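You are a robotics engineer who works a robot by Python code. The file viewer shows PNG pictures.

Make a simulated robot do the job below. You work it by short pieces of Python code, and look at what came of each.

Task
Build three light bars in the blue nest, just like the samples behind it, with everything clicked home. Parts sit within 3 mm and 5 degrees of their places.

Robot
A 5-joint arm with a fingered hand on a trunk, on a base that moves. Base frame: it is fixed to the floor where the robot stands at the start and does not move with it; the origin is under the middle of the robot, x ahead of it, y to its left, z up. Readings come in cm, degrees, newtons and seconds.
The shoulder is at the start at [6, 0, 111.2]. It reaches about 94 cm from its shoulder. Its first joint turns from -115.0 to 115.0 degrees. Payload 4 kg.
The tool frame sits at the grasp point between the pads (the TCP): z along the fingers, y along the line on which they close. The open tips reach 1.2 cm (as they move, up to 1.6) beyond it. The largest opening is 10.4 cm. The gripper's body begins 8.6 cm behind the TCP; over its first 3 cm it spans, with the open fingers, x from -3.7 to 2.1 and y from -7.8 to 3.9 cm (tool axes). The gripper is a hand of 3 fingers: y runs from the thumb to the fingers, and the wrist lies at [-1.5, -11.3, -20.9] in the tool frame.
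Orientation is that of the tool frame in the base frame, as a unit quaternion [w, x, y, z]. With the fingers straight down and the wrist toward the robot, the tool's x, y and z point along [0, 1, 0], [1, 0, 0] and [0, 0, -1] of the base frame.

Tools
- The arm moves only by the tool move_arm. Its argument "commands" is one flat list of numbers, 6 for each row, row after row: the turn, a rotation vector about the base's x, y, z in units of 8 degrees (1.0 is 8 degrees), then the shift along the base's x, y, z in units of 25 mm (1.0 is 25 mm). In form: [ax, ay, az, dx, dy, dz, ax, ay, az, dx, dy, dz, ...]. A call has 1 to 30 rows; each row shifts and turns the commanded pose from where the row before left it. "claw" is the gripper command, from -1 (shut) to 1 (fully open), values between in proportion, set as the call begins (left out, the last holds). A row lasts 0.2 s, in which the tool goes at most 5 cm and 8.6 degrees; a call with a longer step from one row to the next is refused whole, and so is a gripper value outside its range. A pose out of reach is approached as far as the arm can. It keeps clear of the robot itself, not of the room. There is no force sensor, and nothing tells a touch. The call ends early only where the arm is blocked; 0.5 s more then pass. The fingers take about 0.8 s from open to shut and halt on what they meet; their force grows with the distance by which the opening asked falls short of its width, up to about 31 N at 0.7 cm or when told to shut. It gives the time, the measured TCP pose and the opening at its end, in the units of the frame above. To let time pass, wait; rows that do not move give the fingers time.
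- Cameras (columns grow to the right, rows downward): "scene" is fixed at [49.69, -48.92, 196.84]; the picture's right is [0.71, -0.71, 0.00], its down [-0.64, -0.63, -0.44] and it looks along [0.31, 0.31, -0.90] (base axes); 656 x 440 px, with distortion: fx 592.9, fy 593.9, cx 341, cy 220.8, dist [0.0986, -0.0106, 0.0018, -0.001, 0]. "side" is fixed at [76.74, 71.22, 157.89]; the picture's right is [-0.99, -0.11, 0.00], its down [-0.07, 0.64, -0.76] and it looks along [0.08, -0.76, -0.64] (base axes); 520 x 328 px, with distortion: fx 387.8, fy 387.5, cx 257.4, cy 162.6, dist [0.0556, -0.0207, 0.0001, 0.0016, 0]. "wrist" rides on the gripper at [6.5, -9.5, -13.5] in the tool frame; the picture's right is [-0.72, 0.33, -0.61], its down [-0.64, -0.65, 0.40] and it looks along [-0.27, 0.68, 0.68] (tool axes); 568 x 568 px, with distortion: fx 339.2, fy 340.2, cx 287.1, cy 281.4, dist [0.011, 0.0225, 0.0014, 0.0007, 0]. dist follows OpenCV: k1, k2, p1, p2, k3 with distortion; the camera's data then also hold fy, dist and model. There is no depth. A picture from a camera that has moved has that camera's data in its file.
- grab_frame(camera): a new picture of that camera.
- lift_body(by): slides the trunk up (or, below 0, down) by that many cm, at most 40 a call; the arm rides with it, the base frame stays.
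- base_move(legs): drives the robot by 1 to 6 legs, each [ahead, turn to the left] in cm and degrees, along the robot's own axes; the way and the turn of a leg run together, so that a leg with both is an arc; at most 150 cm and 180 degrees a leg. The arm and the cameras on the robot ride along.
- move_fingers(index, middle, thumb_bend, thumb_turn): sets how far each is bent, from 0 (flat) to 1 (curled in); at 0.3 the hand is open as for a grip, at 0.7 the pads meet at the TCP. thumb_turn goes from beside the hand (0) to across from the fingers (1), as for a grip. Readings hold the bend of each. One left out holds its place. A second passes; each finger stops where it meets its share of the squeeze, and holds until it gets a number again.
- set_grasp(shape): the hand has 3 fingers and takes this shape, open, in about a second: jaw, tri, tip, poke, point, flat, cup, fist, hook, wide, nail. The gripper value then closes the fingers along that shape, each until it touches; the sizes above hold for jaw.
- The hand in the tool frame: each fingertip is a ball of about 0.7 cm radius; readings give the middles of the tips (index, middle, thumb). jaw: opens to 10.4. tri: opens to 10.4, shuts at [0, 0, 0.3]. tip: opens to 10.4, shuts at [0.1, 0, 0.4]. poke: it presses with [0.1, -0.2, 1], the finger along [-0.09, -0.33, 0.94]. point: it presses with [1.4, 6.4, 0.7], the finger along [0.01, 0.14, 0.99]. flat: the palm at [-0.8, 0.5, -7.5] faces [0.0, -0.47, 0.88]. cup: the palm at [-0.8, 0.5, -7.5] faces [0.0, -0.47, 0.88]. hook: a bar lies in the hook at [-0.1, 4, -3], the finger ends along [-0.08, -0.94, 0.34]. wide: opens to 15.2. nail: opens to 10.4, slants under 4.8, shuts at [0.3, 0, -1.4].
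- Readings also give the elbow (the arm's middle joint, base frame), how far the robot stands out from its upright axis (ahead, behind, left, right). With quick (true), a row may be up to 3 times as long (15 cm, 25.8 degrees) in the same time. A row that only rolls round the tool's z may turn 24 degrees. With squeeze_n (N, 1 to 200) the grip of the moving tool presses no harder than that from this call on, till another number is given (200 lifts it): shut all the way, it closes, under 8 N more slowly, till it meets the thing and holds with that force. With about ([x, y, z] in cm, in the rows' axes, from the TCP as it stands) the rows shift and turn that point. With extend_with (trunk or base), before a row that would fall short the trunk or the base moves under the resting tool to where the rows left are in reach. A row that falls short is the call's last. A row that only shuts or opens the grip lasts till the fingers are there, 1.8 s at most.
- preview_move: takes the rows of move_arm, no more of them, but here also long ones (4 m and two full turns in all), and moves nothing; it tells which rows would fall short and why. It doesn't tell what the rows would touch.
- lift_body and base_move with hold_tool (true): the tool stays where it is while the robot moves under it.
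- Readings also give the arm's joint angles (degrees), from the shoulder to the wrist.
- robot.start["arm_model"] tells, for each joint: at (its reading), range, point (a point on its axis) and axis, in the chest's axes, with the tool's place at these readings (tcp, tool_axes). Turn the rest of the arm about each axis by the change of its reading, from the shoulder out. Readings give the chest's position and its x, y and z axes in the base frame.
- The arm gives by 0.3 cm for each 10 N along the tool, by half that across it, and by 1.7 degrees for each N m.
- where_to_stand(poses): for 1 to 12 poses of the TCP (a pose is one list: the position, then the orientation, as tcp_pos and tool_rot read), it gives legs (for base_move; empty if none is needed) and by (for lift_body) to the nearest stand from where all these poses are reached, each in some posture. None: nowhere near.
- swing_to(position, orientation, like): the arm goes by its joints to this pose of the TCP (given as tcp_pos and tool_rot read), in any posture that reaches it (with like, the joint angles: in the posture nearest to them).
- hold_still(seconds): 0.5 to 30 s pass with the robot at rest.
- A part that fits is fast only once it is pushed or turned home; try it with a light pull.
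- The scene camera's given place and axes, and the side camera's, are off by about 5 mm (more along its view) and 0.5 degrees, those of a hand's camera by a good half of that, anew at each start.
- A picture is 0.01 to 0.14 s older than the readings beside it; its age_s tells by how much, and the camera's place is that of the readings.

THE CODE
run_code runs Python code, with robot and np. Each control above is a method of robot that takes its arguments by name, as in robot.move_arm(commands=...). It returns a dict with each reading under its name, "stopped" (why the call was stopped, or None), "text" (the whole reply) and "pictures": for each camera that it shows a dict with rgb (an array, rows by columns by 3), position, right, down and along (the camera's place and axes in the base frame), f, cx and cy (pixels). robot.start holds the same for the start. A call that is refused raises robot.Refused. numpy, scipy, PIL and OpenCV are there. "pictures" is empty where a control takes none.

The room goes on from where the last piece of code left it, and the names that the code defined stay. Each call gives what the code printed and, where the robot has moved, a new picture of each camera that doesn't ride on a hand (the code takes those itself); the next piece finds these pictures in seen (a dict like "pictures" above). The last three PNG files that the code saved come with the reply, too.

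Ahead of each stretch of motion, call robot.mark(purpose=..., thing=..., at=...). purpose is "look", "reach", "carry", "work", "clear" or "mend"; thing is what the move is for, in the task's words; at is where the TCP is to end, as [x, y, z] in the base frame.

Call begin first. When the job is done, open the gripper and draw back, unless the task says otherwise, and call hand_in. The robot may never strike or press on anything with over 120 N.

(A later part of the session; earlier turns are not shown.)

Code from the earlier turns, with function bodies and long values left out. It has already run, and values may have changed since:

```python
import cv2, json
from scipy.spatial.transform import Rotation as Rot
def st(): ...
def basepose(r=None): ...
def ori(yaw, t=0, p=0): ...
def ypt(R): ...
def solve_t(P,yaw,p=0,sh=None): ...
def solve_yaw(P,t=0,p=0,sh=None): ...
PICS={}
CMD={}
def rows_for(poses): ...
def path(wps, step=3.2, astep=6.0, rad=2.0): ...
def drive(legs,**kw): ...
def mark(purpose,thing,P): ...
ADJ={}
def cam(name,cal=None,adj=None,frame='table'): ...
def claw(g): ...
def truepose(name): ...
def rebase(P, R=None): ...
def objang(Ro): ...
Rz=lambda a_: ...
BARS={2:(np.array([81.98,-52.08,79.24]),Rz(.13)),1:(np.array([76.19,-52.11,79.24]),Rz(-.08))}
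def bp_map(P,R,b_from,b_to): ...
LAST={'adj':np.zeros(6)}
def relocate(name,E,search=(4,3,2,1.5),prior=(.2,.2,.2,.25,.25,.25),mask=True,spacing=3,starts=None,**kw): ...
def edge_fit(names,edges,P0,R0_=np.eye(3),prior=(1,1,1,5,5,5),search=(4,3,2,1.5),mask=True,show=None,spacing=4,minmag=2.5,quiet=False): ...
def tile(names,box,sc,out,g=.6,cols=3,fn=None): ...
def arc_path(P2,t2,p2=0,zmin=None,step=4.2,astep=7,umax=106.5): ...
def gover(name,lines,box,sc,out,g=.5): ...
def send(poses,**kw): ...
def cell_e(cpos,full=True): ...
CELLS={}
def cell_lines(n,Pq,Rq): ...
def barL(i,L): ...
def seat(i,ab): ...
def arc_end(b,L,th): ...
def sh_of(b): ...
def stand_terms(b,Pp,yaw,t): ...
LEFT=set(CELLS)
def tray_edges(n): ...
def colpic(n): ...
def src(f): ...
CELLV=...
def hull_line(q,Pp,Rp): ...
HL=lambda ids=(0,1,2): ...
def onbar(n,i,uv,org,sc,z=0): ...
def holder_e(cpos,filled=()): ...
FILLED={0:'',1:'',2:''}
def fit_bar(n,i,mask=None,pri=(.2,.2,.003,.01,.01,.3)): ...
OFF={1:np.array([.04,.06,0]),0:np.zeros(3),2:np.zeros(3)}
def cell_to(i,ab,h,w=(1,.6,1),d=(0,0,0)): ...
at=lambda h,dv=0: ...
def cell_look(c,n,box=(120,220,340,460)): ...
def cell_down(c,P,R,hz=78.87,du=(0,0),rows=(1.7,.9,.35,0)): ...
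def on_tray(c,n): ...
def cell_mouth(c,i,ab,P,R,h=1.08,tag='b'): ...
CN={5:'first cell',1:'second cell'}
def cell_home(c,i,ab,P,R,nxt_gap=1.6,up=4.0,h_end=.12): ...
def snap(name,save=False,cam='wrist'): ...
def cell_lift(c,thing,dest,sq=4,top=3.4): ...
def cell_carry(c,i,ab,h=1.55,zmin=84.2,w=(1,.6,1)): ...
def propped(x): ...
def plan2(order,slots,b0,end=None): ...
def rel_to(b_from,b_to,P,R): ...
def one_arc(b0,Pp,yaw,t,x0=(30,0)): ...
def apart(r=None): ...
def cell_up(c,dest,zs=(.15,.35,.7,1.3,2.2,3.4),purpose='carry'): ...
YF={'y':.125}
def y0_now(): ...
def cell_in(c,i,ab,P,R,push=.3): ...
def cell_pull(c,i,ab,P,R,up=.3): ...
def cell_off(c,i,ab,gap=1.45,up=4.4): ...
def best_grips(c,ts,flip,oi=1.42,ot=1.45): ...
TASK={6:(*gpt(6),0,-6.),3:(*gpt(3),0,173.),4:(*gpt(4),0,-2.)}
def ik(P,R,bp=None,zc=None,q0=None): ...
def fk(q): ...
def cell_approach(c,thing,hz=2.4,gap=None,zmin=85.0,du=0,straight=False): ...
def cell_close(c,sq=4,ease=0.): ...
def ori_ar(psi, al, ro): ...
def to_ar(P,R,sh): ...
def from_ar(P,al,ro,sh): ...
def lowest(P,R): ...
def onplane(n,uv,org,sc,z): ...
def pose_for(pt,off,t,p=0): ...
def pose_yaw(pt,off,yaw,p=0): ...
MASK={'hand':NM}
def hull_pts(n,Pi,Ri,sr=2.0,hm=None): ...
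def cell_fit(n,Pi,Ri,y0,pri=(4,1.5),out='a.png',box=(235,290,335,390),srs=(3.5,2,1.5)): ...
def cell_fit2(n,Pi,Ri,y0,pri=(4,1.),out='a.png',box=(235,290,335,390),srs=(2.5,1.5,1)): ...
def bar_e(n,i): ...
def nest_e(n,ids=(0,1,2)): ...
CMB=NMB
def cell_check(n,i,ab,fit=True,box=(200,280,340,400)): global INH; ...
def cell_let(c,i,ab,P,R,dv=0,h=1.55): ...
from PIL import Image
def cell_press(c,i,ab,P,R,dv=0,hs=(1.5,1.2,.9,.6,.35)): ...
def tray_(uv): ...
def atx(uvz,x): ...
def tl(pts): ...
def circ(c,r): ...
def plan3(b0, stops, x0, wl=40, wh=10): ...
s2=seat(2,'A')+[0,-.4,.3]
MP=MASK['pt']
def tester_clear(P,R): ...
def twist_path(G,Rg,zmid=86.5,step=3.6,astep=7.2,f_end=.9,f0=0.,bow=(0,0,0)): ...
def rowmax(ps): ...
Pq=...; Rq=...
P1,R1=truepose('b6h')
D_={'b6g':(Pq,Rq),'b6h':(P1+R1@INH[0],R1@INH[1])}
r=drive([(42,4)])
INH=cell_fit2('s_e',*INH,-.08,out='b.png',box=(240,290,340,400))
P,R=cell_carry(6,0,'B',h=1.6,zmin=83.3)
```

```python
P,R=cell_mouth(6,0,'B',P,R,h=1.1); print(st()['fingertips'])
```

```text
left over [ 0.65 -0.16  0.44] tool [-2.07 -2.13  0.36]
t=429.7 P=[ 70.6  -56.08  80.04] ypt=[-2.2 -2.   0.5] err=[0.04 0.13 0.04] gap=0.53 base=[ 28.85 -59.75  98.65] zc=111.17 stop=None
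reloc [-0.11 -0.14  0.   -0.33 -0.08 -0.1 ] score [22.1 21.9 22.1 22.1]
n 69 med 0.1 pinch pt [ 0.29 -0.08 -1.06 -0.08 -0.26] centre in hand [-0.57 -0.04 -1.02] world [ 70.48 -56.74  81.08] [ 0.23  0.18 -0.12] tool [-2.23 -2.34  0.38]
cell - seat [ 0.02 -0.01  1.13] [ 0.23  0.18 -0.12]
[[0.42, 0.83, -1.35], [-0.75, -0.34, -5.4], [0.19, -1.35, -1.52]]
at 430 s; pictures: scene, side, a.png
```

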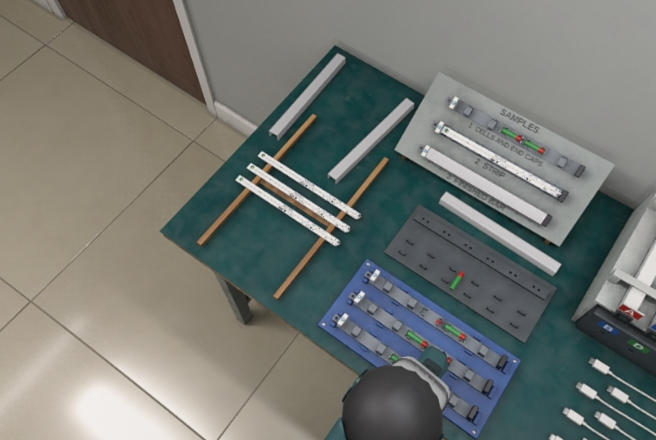

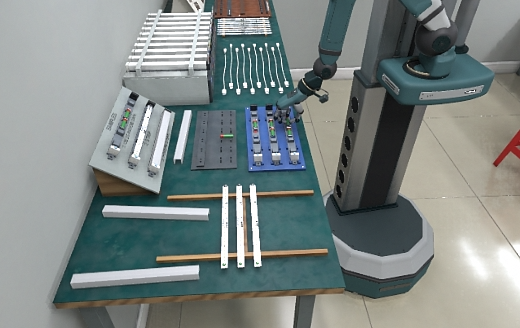

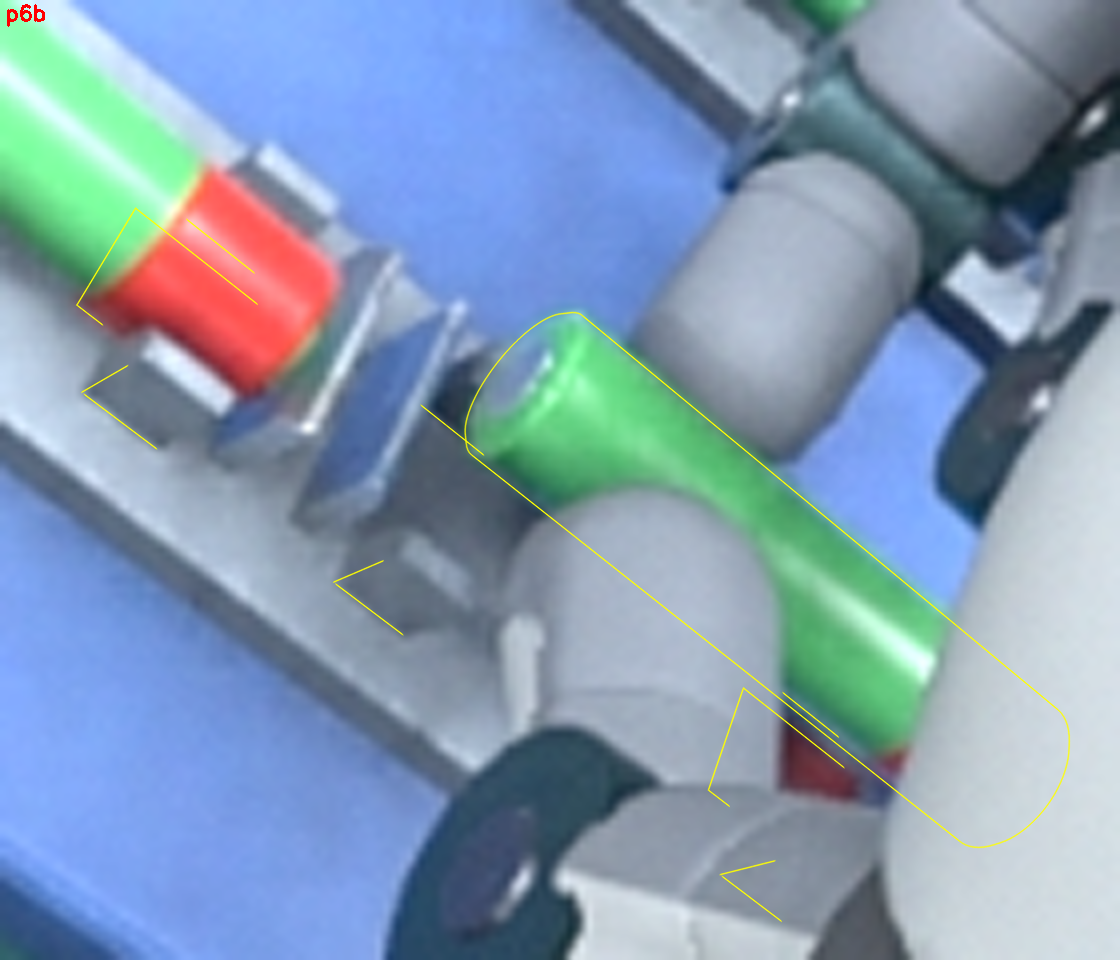

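```python
P,R=cell_in(6,0,'B',P,R,push=.25)
```

```text
left over [ 0.44 -0.11  0.3 ] tool [-2.13 -2.08  0.41]
t=431.2 P=[ 70.72 -56.09  79.3 ] ypt=[-2.2 -1.8  0.3] err=[0.21 0.11 0.65] gap=0.68 base=[ 28.68 -59.84  98.63] zc=111.17 stop=None
[[0.42, 0.83, -1.35], [-0.84, -0.3, -5.48], [0.34, -1.17, -1.71]]
reloc [-0.22  0.    0.04 -0.33 -0.09 -0.31] score [22.3 22.3 19.5 22.3 22.3 22.3]
cell - seat [0.01 0.05 0.42] [ 0.02  0.35 -0.37]
lag [0.02 0.05 0.66]
at 431 s; pictures: scene, side, a.png
```

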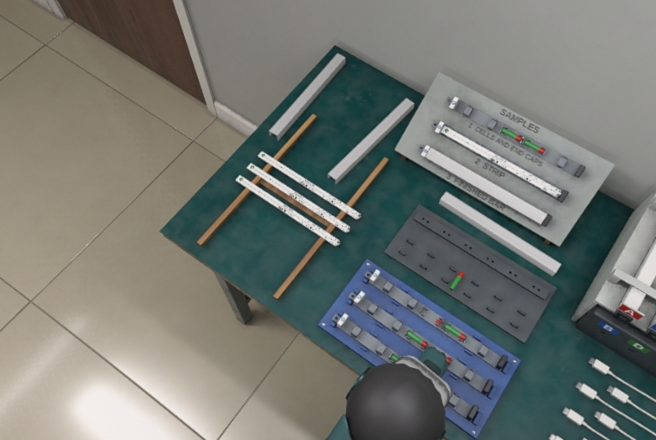

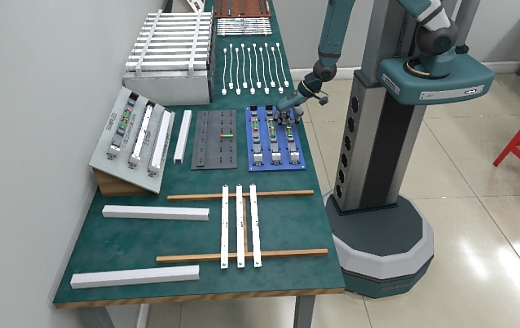

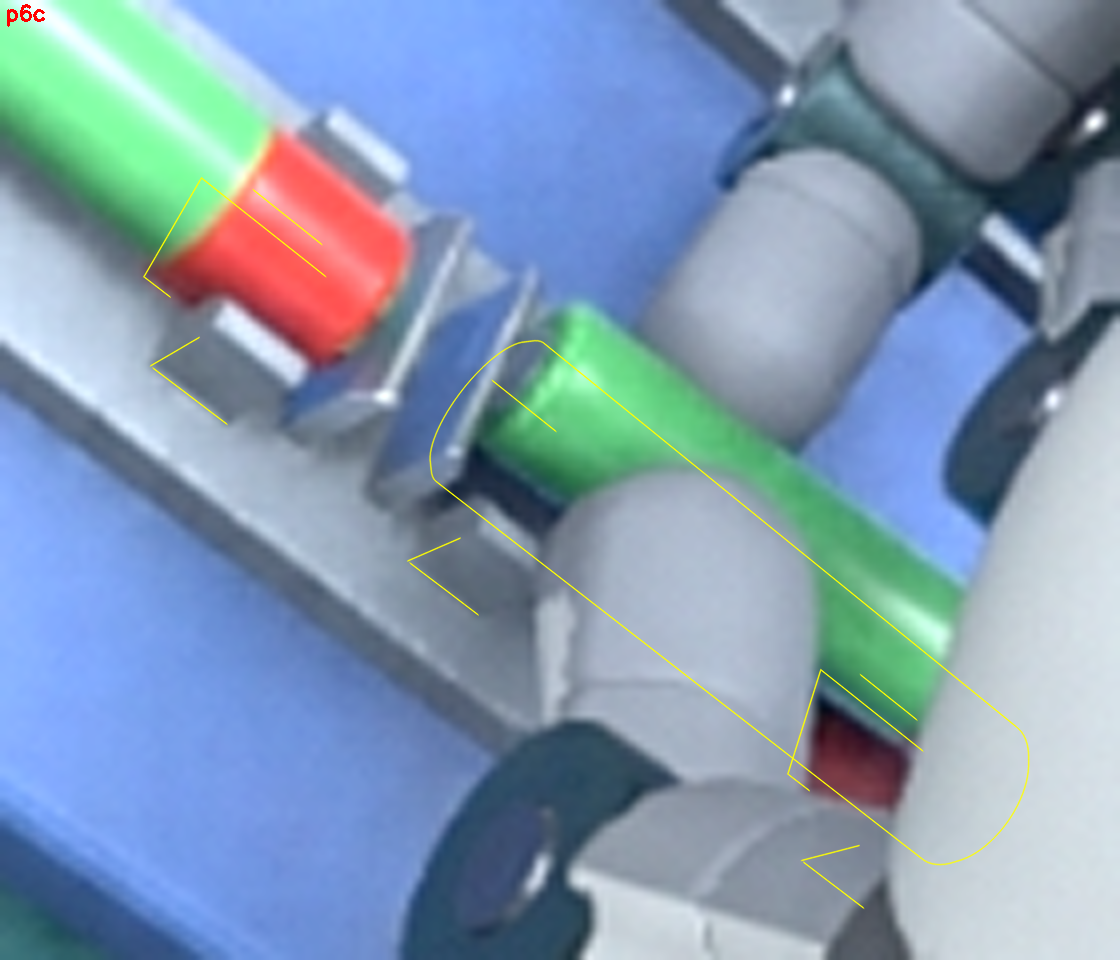

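```python
n='p6c'; S_=seat(0,'B')+OFF[0]
for h0,a0 in ((.6,-5),(.8,-8),(.5,0)):
    Pq,Rq=edge_fit(n,cell_e,S_+[0,0,h0],Rot.from_euler('x',a0,degrees=True).as_matrix(),prior=(.03,.15,.5,8,.01,1.0),mask=cv2.dilate(MASK['hand'],np.ones((7,7),np.uint8)),spacing=1,search=(3,2,1.5))
    print(Pq-S_,objang(Rq))
gover(n,cell_lines(n,Pq,Rq),(230,290,340,400),10,'a.png',g=.9)
```

```text
fit [ 70.47 -56.62  80.62] angles [ 0.54 -3.06 -0.01] n 47 med 0.13 sd [0.03 0.02 0.04 1.35 0.01 0.93]
[0.01 0.11 0.67] [ 0.54 -3.06 -0.01]
fit [ 70.46 -56.87  80.64] angles [-0.44 -4.97  0.01] n 38 med 0.18 sd [0.03 0.02 0.04 1.52 0.01 0.97]
[ 0.   -0.14  0.7 ] [-0.44 -4.97  0.01]
fit [ 70.47 -56.62  80.62] angles [ 0.65 -2.91  0.02] n 45 med 0.14 sd [0.03 0.02 0.04 1.37 0.01 0.93]
[0.01 0.11 0.67] [ 0.65 -2.91  0.02]
at 431 s; pictures: a.png
```

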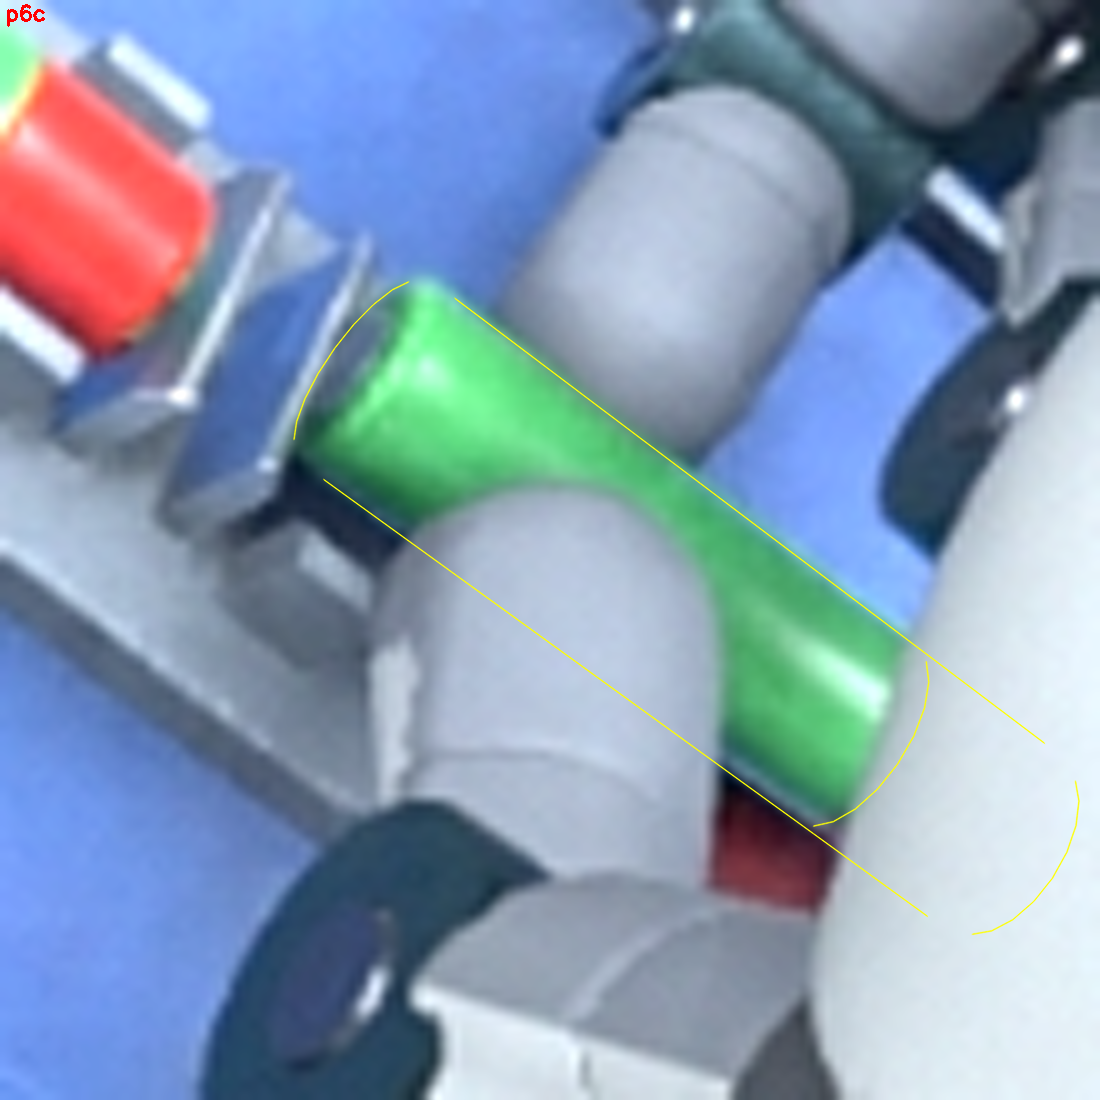

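```python
P,R=truepose('p6c'); P,R=cell_let(6,0,'B',P,R,dv=-.15,h=1.9)
n='p6r'
for h0,a0 in ((.6,-5),(.8,-8),(.3,0)):
    Pq,Rq=edge_fit(n,cell_e,S_+[0,0,h0],Rot.from_euler('x',a0,degrees=True).as_matrix(),prior=(.03,.15,.5,8,.01,1.0),mask=cv2.dilate(MASK['hand'],np.ones((7,7),np.uint8)),spacing=1,search=(3,2,1.5))
    print(Pq-S_,objang(Rq))
```

```text
t=432.8 P=[ 70.36 -56.32  79.15] ypt=[-2.2 -2.   0.5] err=[-0.16 -0.11 -0.18] gap=1.65 base=[ 28.71 -59.79  98.65] zc=111.14 stop=None
t=433.9 P=[ 70.37 -57.21  80.52] ypt=[-3.4 -2.1  0.4] err=[-0.03  0.03 -0.09] gap=1.63 base=[ 28.7  -59.8   98.65] zc=111.14 stop=None
[[0.25, 1.6, -1.34], [-0.82, -0.36, -4.76], [0.23, -1.57, -1.49]]
reloc [-0.11 -0.13  0.   -0.18  0.11 -0.15] score [22.4 22.4 22.4 22.4 22.4 22.4 22.4 22.4]
pinch - seat [-0.09 -0.31  1.88]
fit [ 70.5  -56.63  80.58] angles [-0.39 -2.91  0.01] n 100 med 0.11 sd [0.03 0.02 0.04 1.42 0.01 0.91]
[0.04 0.1  0.64] [-0.39 -2.91  0.01]
fit [ 70.5  -56.63  80.58] angles [-0.48 -3.09  0.02] n 99 med 0.11 sd [0.03 0.02 0.04 1.42 0.01 0.91]
[0.04 0.1  0.64] [-0.48 -3.09  0.02]
fit [ 70.52 -56.8   80.07] angles [-0.44 -4.39 -0.02] n 93 med 0.29 sd [0.03 0.02 0.04 1.64 0.01 0.94]
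[ 0.06 -0.07  0.12] [-0.44 -4.39 -0.02]
at 434 s; pictures: scene, side, a.png
```

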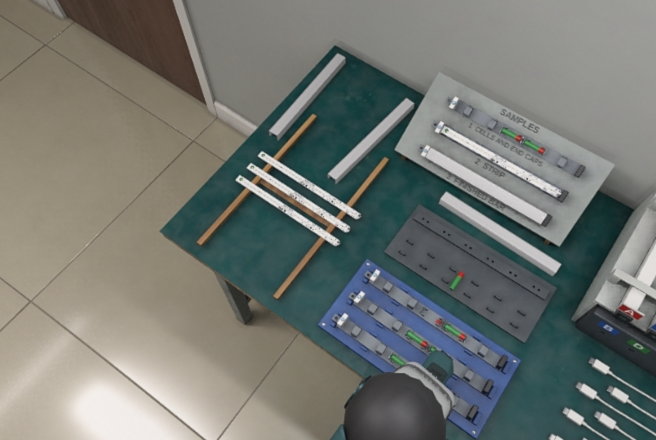

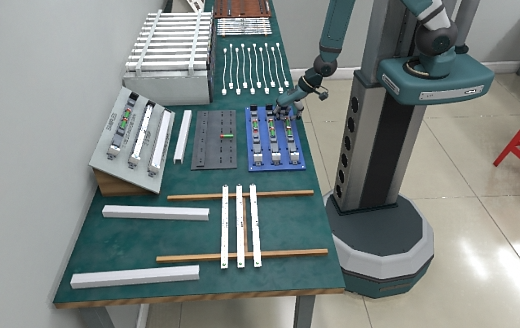

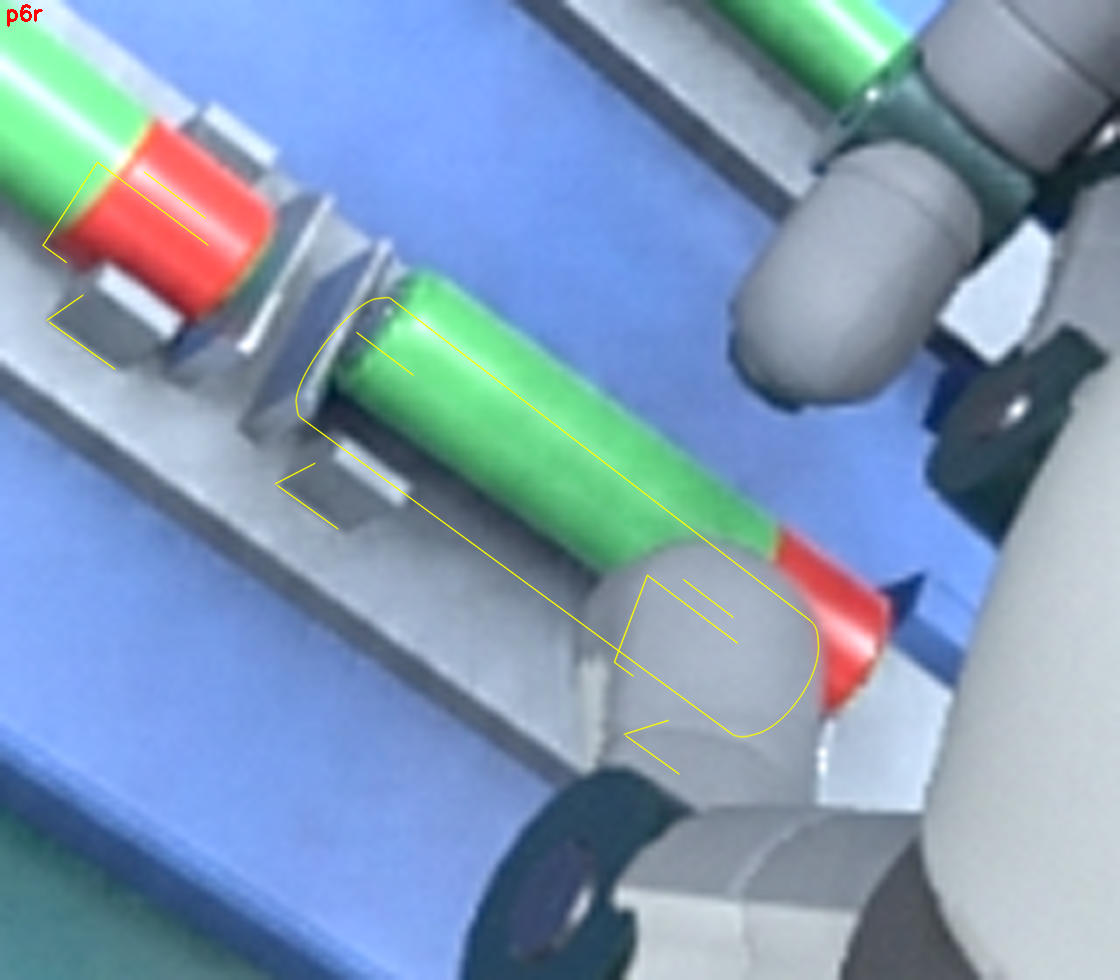

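```python
P,R=cell_press(6,0,'B',P,R,dv=-.15,hs=(1.88,1.5,1.1,.75,.45))
```

```text
t=434.7 P=[ 70.42 -57.11  80.46] ypt=[-3.2 -2.   0.5] err=[ 0.02  0.13 -0.13] gap=0.38 base=[ 28.7  -59.79  98.65] zc=111.14 stop=None
[[0.41, 0.7, -1.21], [-0.82, -0.36, -4.76], [0.15, -0.92, -1.46]]
t=435.8 P=[ 70.56 -57.03  79.47] ypt=[-3.5 -1.9  0.2] err=[0.17 0.21 0.31] gap=0.0 base=[ 28.84 -59.7   98.65] zc=111.11 stop=None
[[0.41, 0.42, -1.47], [-0.85, -0.44, -5.12], [0.09, -0.66, -1.69]]
reloc [ 0.02 -0.17  0.09 -0.31  0.11 -0.02] score [22.2 22.2 22.2 22.2]
pinch - seat [ 0.3  -0.12  0.88] lag [0.3  0.03 0.44]
at 436 s; pictures: scene, side, a.png
```

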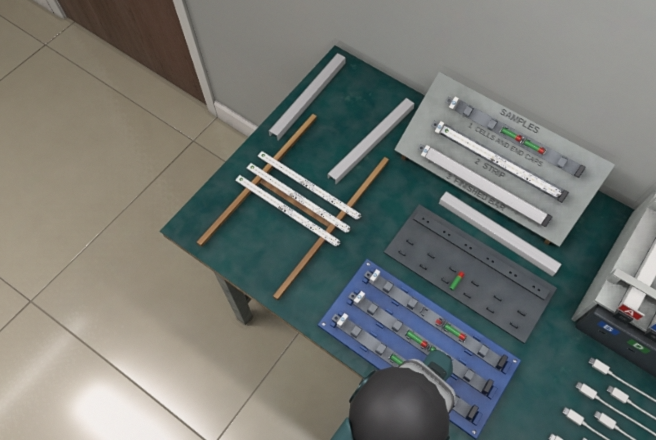

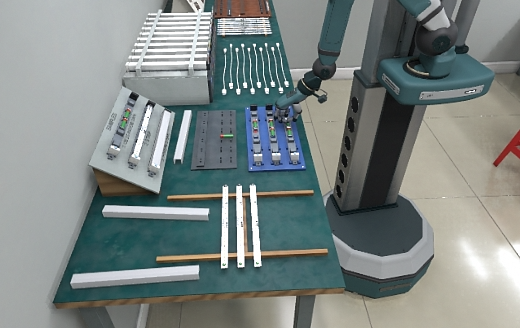

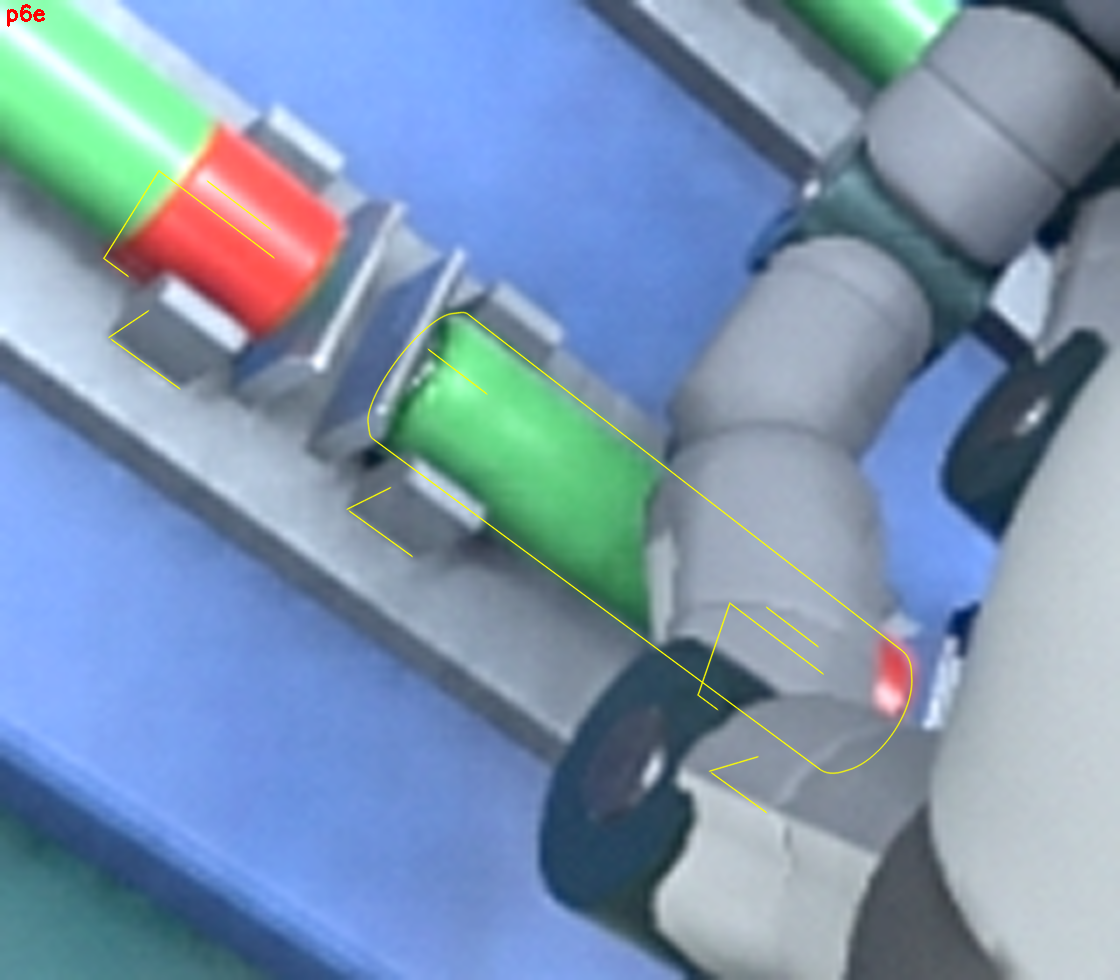

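```python
G=CMD['P'].copy(); Rn=CMD['R']; mark('clear',CN[6],G+[0,0,4.6]); FILLED[0]+='B'
r=send([(G+[0,0,z_],Rn) for z_ in (1.0,2.7,4.6)]); n='p6f'; snap(n)
P,R=relocate(n,nest_e(n),mask=CMB,spacing=2,prior=(.2,.2,.2,.2,.2,.2))
for k in range(3):
    Pb,Rb=fit_bar(n,k,mask=CMB); print(k,Pb-BARS[k][0],objang(Rb)[0]-objang(BARS[k][1])[0])
gover(n,[hull_line(cam(n),seat(i_,ab_)+OFF[i_],BARS[i_][1]) for i_,ab_ in ((0,'A'),(0,'B'),(1,'A'),(1,'B'))],(120,230,330,420),6,'a.png',g=.8)
b0=basepose()
c_,o_=plan3(b0,[(TASK[4][0],88.,0,6),(s2,-1.,0,99)],[-35,-55,12,90,-30]); print(c_); [print(x) for x in o_]
```

```text
t=436.8 P=[ 70.37 -56.9   83.72] ypt=[-3.2 -2.   0.5] err=[-0.02  0.34 -0.04] gap=0.0 base=[ 28.89 -59.67  98.66] zc=111.08 stop=None
reloc [ 0.06 -0.21  0.03 -0.18 -0.13 -0.13] score [22.8 22.5 22.8 22.8]
0 [-0.01 -0.01 -0.  ] -0.04443947885976719
1 [ 0.03 -0.01 -0.  ] 0.12688961382082153
2 [-0.01  0.02 -0.  ] 0.00019767993167196102
105.24863218818591
(np.float64(-61.7), np.float64(8.2), [42.5, -119.8, 106.9], np.float64(-32.6))
(np.float64(92.5), np.float64(-34.3), [42.9, -28.7, 72.6], np.float64(-32.6))
at 437 s; pictures: scene, side, a.png
```

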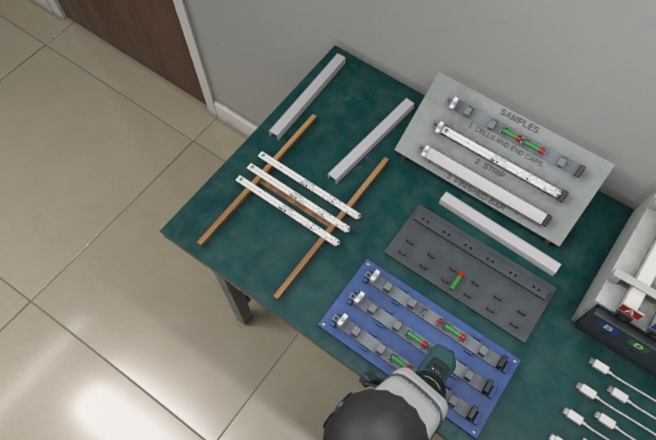

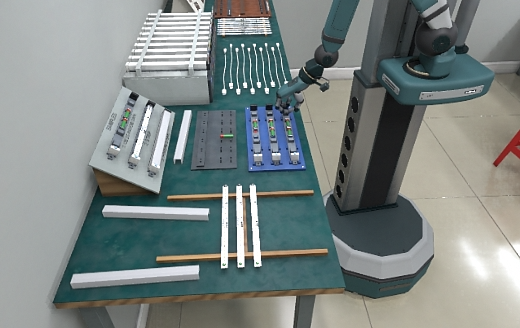

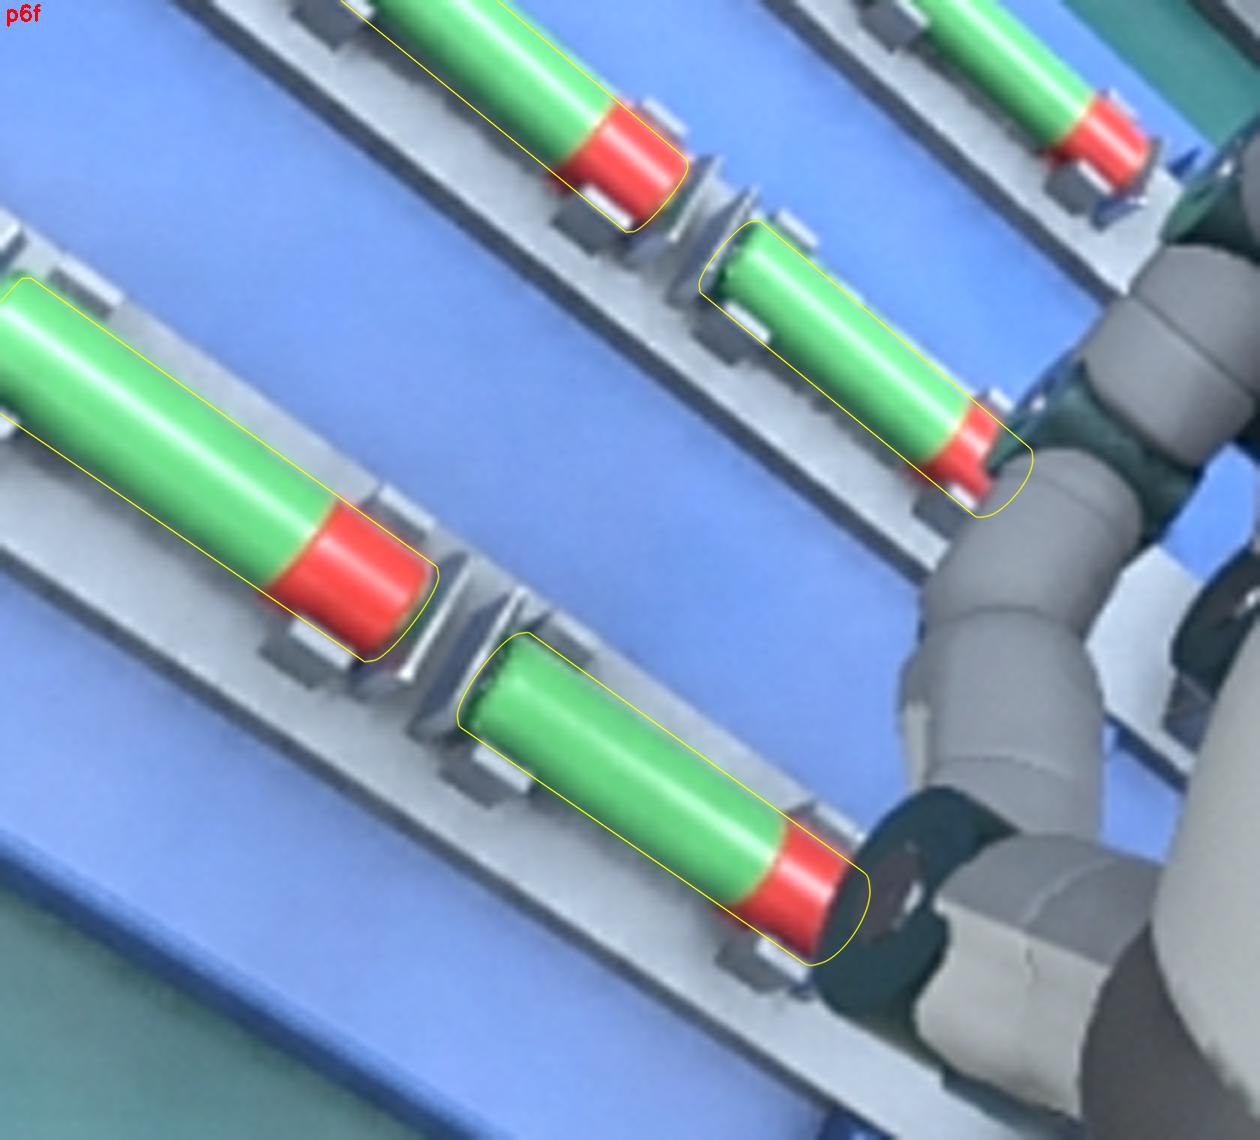

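```python
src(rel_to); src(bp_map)
p4=np.array([92.45,-51.29,79.2]); b1=arc_end(b0,-60,6.5); print(b1)
G=p4+[0,0,5.0]
for _ in range(3): t_=solve_t(G,88.,0,sh_of(b1)); Rg=ori(88.,t_); G=p4+[0,0,5.0]-Rg@MP
print(G,t_,stand_terms(b1,p4,88.,t_), ik(p4-Rg@MP,Rg,b1))
Rb=Rz(b0[2]-b1[2]); G0=np.r_[b0[:2],0]+Rb@(G+[-1.5,-1.8,0]-np.r_[b1[:2],0]); R0_=Rb@Rg; print(G0,ypt(R0_))
ps=arc_path(G0,t_,0,zmin=84.5,step=4.6,astep=8); print(len(ps),rowmax(ps),[round(float(lowest(*p)),1) for p in ps]); print(robot.preview_move(commands=rows_for(ps))['text'])
```

```text
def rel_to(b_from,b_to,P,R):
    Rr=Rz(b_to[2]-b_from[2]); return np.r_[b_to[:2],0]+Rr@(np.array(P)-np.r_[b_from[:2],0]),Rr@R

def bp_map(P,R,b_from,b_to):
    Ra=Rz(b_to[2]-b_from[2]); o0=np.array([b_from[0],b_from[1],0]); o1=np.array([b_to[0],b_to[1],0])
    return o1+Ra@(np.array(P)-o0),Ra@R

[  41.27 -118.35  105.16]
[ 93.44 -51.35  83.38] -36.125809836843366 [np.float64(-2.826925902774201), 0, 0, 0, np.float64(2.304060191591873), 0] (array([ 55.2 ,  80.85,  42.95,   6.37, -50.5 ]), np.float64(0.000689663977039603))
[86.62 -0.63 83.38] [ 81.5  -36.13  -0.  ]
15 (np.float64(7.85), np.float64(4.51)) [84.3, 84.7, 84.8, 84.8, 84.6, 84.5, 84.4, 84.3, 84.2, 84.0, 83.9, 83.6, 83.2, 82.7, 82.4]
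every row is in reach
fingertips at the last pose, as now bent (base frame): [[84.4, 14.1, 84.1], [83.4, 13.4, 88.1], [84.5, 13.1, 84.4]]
at 437 s; pictures: scene, side
```

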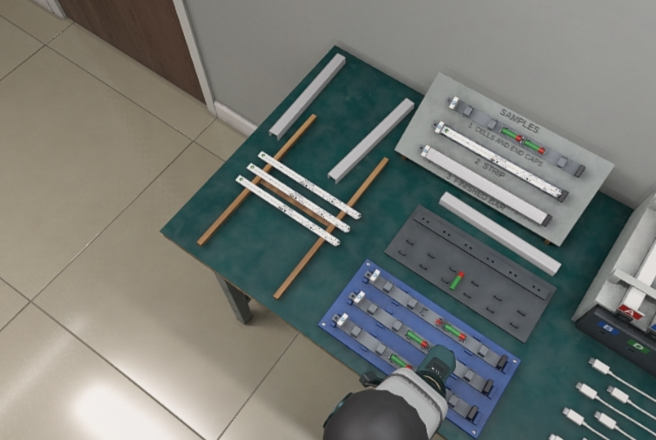

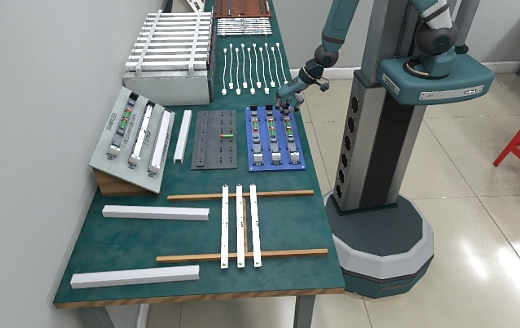

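```python
mark('reach',CN[4],p4+[1,0,-.8]); r=send(ps,claw=claw(1.8),squeeze_n=5); snap('s_f')
r=drive([(-61.5,6.0)]); snap('b4o'); print(r['fingertips'])
LAST['adj']=np.zeros(6)
Image.fromarray(np.concatenate([PICS['s_f']['rgb'],PICS['b4o']['rgb']],1)).resize((1704,852),Image.LANCZOS).save('a.png')
```

```text
t=440.2 P=[86.72 -0.36 83.51] ypt=[ 81.5 -35.7   0.3] err=[0.09 0.28 0.13] gap=1.74 base=[ 28.91 -59.68  98.65] zc=111.22 stop=None
t=443.7 P=[ 92.38 -54.19  83.39] ypt=[ 87.5 -36.    0.1] err=[0. 0. 0.] gap=1.74 base=[  41.09 -119.34  104.67] zc=111.14 stop=None
[[0.32, 1.62, -1.33], [-0.95, -0.37, -4.73], [0.15, -1.72, -1.54]]
at 444 s; pictures: scene, side, a.png
```

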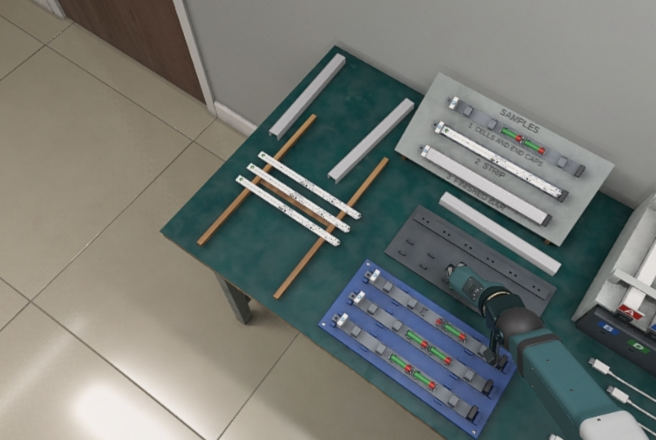

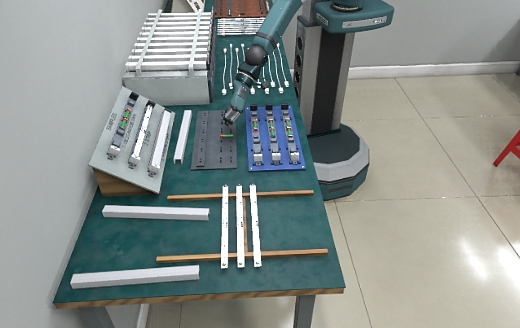

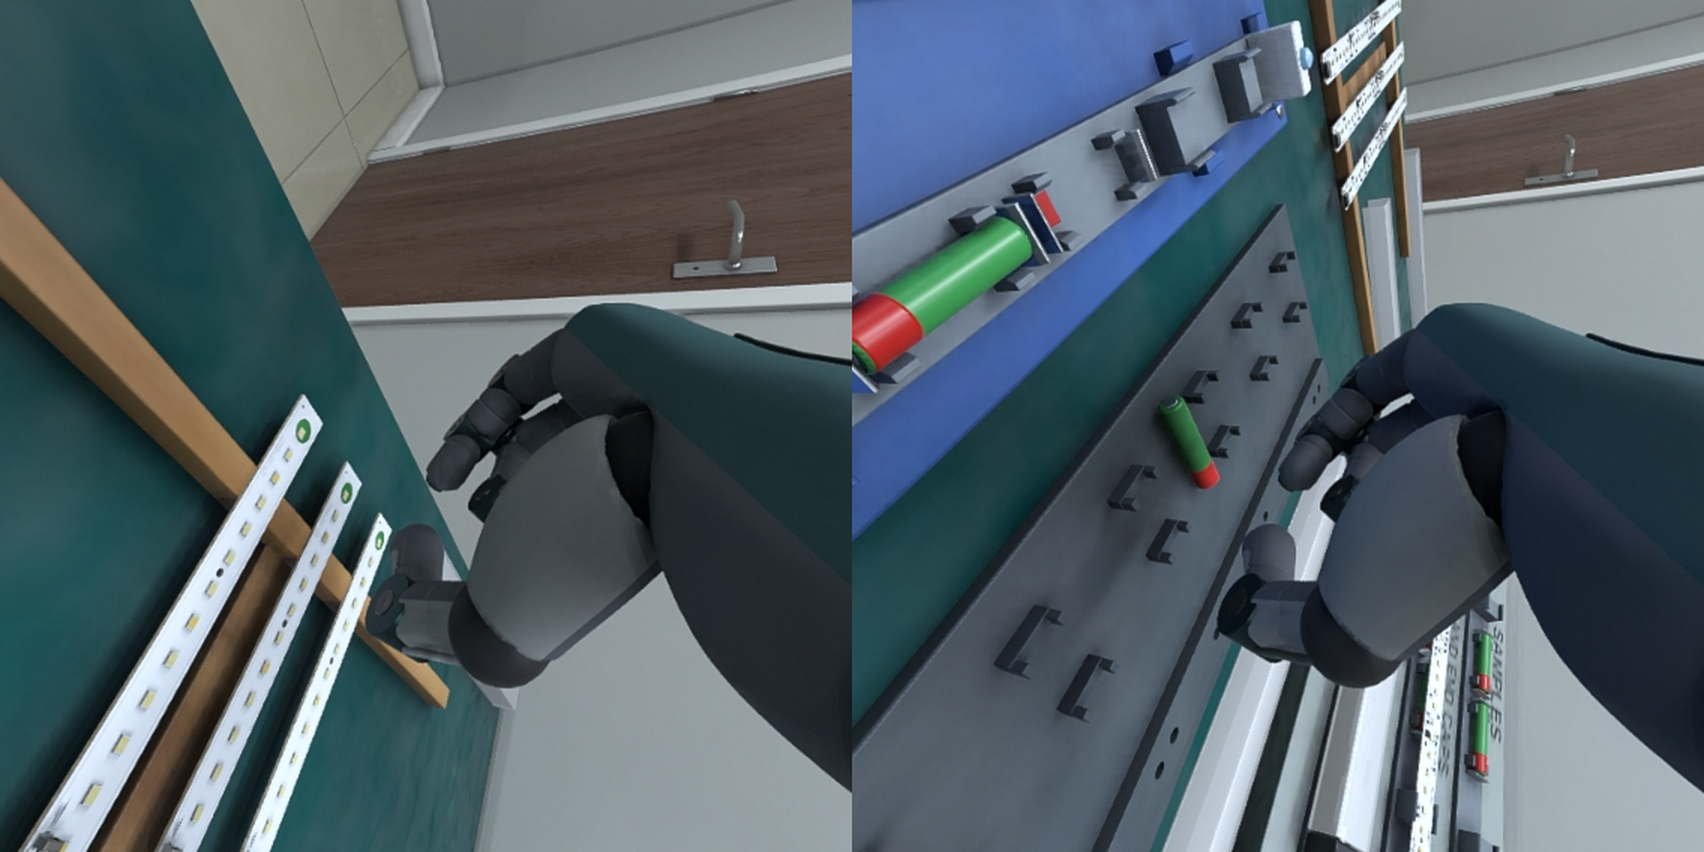

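```python
n='b4o'; P,R=relocate(n,tray_edges(n)+barL(2,bar_e(n,2)),mask=CMB,spacing=1.5,prior=(.3,.3,.3,.15,.15,.15))
Pq,Rq=edge_fit(n,cell_e,np.r_[CELLS[4][:2],79.03],Rz(CELLS[4][2]),prior=(.4,.4,.02,.1,.05,3),mask=CMB,spacing=1,search=(3,2,1.5))
gover(n,tray_edges(n),(90,220,330,490),4,'b.png',g=.8)
rebase(P,R); G,Rg=pose_yaw(p4+[0,0,2.0],MP,88.5); t_=ypt(Rg)[1]; print(G,t_)
ps=path([(G+[0,0,1.],t_,0),(G,t_,0)],step=2.4); r=send(ps); print(r['fingertips']); n='b4a'; snap(n)
P,R=relocate(n,tray_edges(n)+barL(2,bar_e(n,2)),mask=CMB,spacing=1.5,prior=(.3,.3,.3,.15,.15,.15))
Pq,Rq=edge_fit(n,cell_e,np.r_[CELLS[4][:2],79.03],Rz(CELLS[4][2]),prior=(.4,.4,.02,.1,.05,3),mask=CMB,spacing=1,search=(3,2,1.5))
print('pt',P+R@MP,[ (P+R@np.array(x)).round(2) for x in r['fingertips']]); gover(n,tray_edges(n),(150,240,340,460),5,'a.png',g=.8)
```

```text
reloc [ 0.34  0.03 -0.2   0.19 -0.4   0.08] score [15.4 15.4 20.2 14.4 14.4 15.6 15.4 15.6]
fit [ 91.93 -51.33  79.02] angles [90.11  0.   -0.  ] n 102 med 0.13 sd [0.02 0.02 0.02 0.1  0.05 0.26]
[ 93.45 -51.35  80.38] -36.31002570558547
t=445.3 P=[ 93.21 -51.25  80.68] ypt=[ 88.5 -35.7   0.3] err=[-0.24  0.09  0.3 ] gap=1.74 base=[  41.1  -119.36  104.64] zc=111.14 stop=None
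[[0.32, 1.62, -1.33], [-0.95, -0.37, -4.73], [0.15, -1.72, -1.54]]
reloc [ 0.26 -0.03 -0.19  0.32 -0.65  0.08] score [17.3 11.9 10.6 17.4 16.4 17.3]
fit [ 92.06 -51.21  78.99] angles [86.37  0.03 -0.  ] n 92 med 0.43 sd [0.03 0.02 0.02 0.1  0.05 0.27]
pt [ 92.5  -51.23  81.23] [array([ 92.5 , -49.63,  81.3 ]), array([ 91.45, -51.61,  84.78]), array([ 92.42, -52.98,  81.56])]
at 445 s; pictures: scene, side, b.png, a.png
```

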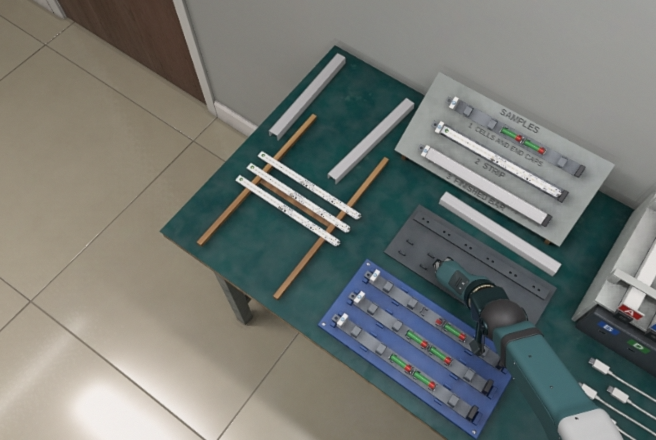

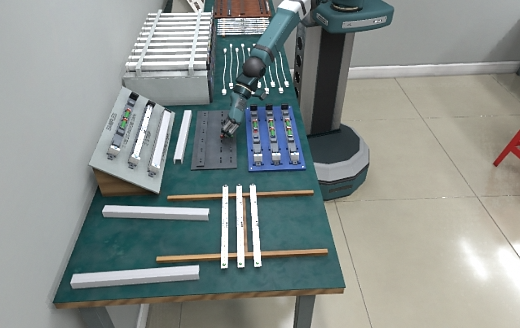

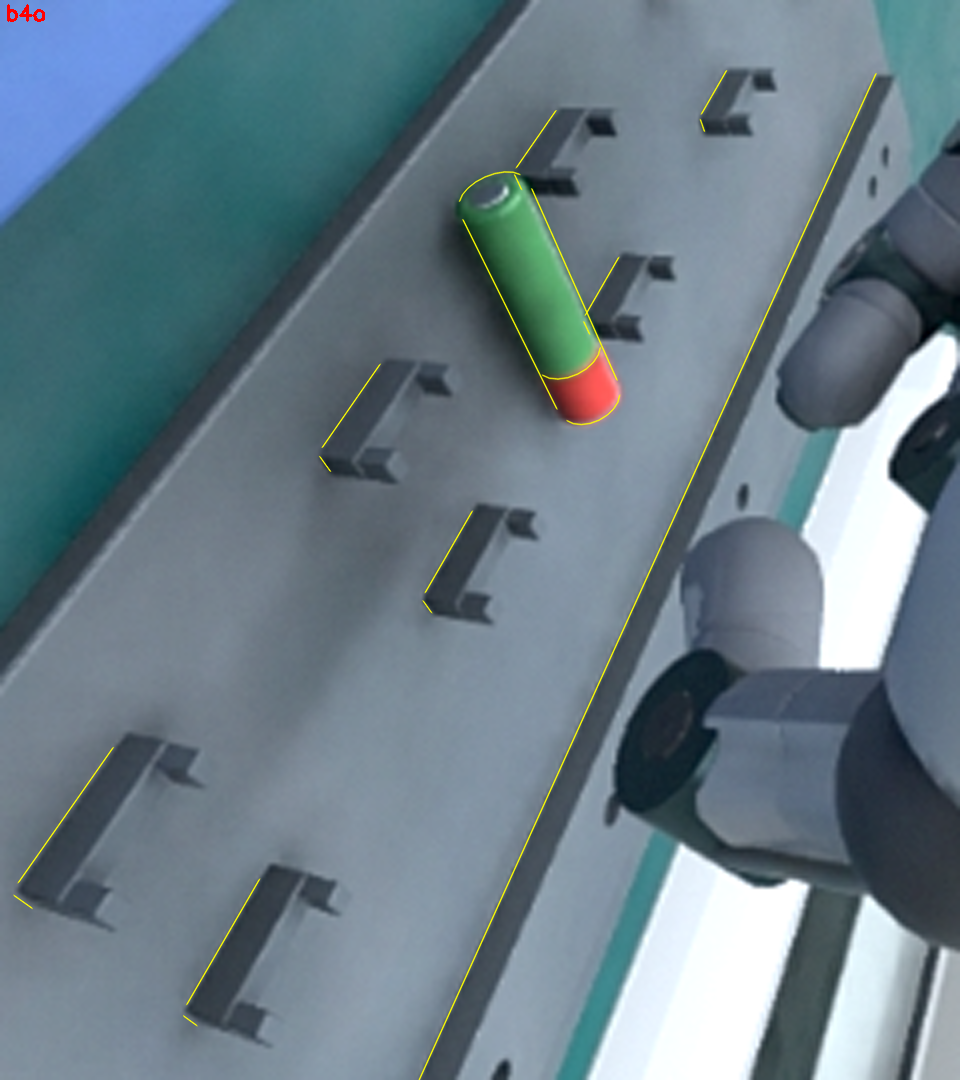

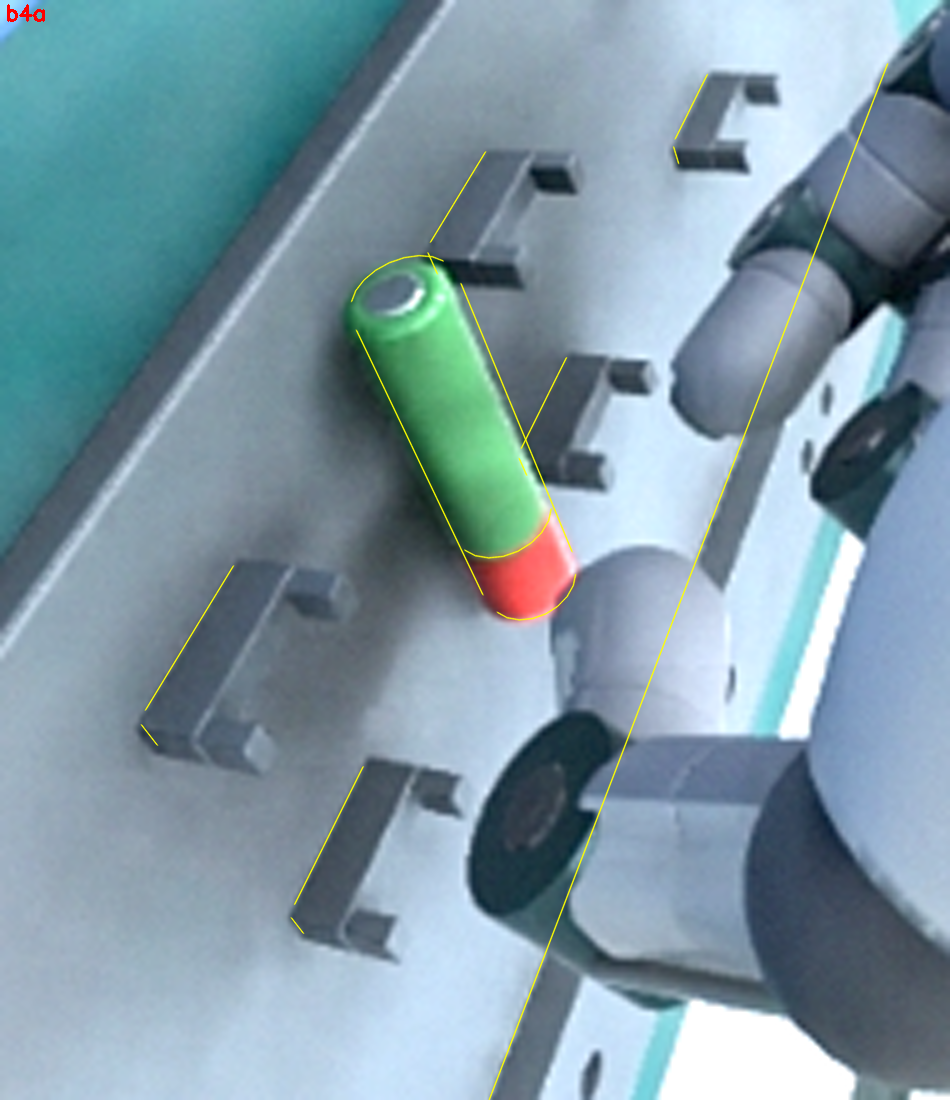

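```python
CELLS[4]=np.array([91.95,-51.3,89.3]); rebase(P,R); G,Rg=pose_yaw([92.42,-51.25,78.9],MP,88.8,-1.3); t_=ypt(Rg)[1]
ps=[(G+[0,0,z_],ori(solve_yaw(G+[0,0,z_],t_,-1.3),t_,-1.3)) for z_ in (1.7,1.0,.4,0)]
r=send(ps); print(r['fingertips']); n='b4b'; snap(n)
LEFT.discard(4); P,R=relocate(n,tray_edges(n)+barL(2,bar_e(n,2)),mask=CMB,spacing=1.5,prior=(.3,.3,.3,.1,.1,.1)); LEFT.add(4)
Pq,Rq=edge_fit(n,cell_e,np.r_[CELLS[4][:2],79.03],Rz(CELLS[4][2]),prior=(.4,.4,.02,.1,.05,3),mask=MASK['hand'],spacing=1,search=(3,2,1.5))
print('TCP',P,'lag',P-CMD['P'],'cell in tool',R.T@(Pq-P),[(P+R@np.array(x)).round(2) for x in r['fingertips']]); gover(n,tray_edges(n),(190,250,350,440),6,'a.png',g=.8)
```

```text
t=446.6 P=[ 93.16 -51.37  78.45] ypt=[ 89.1 -38.1  -0.7] err=[-0.29 -0.09  0.33] gap=1.77 base=[  41.12 -119.43  104.64] zc=111.08 stop=None
[[0.34, 1.55, -1.4], [-0.95, -0.37, -4.73], [0.15, -1.72, -1.54]]
reloc [ 0.3  -0.04 -0.12  0.26 -0.33  0.14] score [19.5 12.3 16.5 20.  20.1 10.2 19.6 19.5]
fit [ 92.08 -51.4   79.01] angles [88.79  0.    0.  ] n 70 med 0.3 sd [0.03 0.03 0.02 0.1  0.05 0.61]
TCP [ 93.47 -51.37  78.36] lag [ 0.02 -0.1   0.23] cell in tool [ 0.69 -0.02 -1.38] [array([ 92.34, -49.83,  79.27]), array([ 91.28, -51.8 ,  82.65]), array([ 92.39, -53.1 ,  79.44])]
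at 447 s; pictures: scene, side, a.png
```

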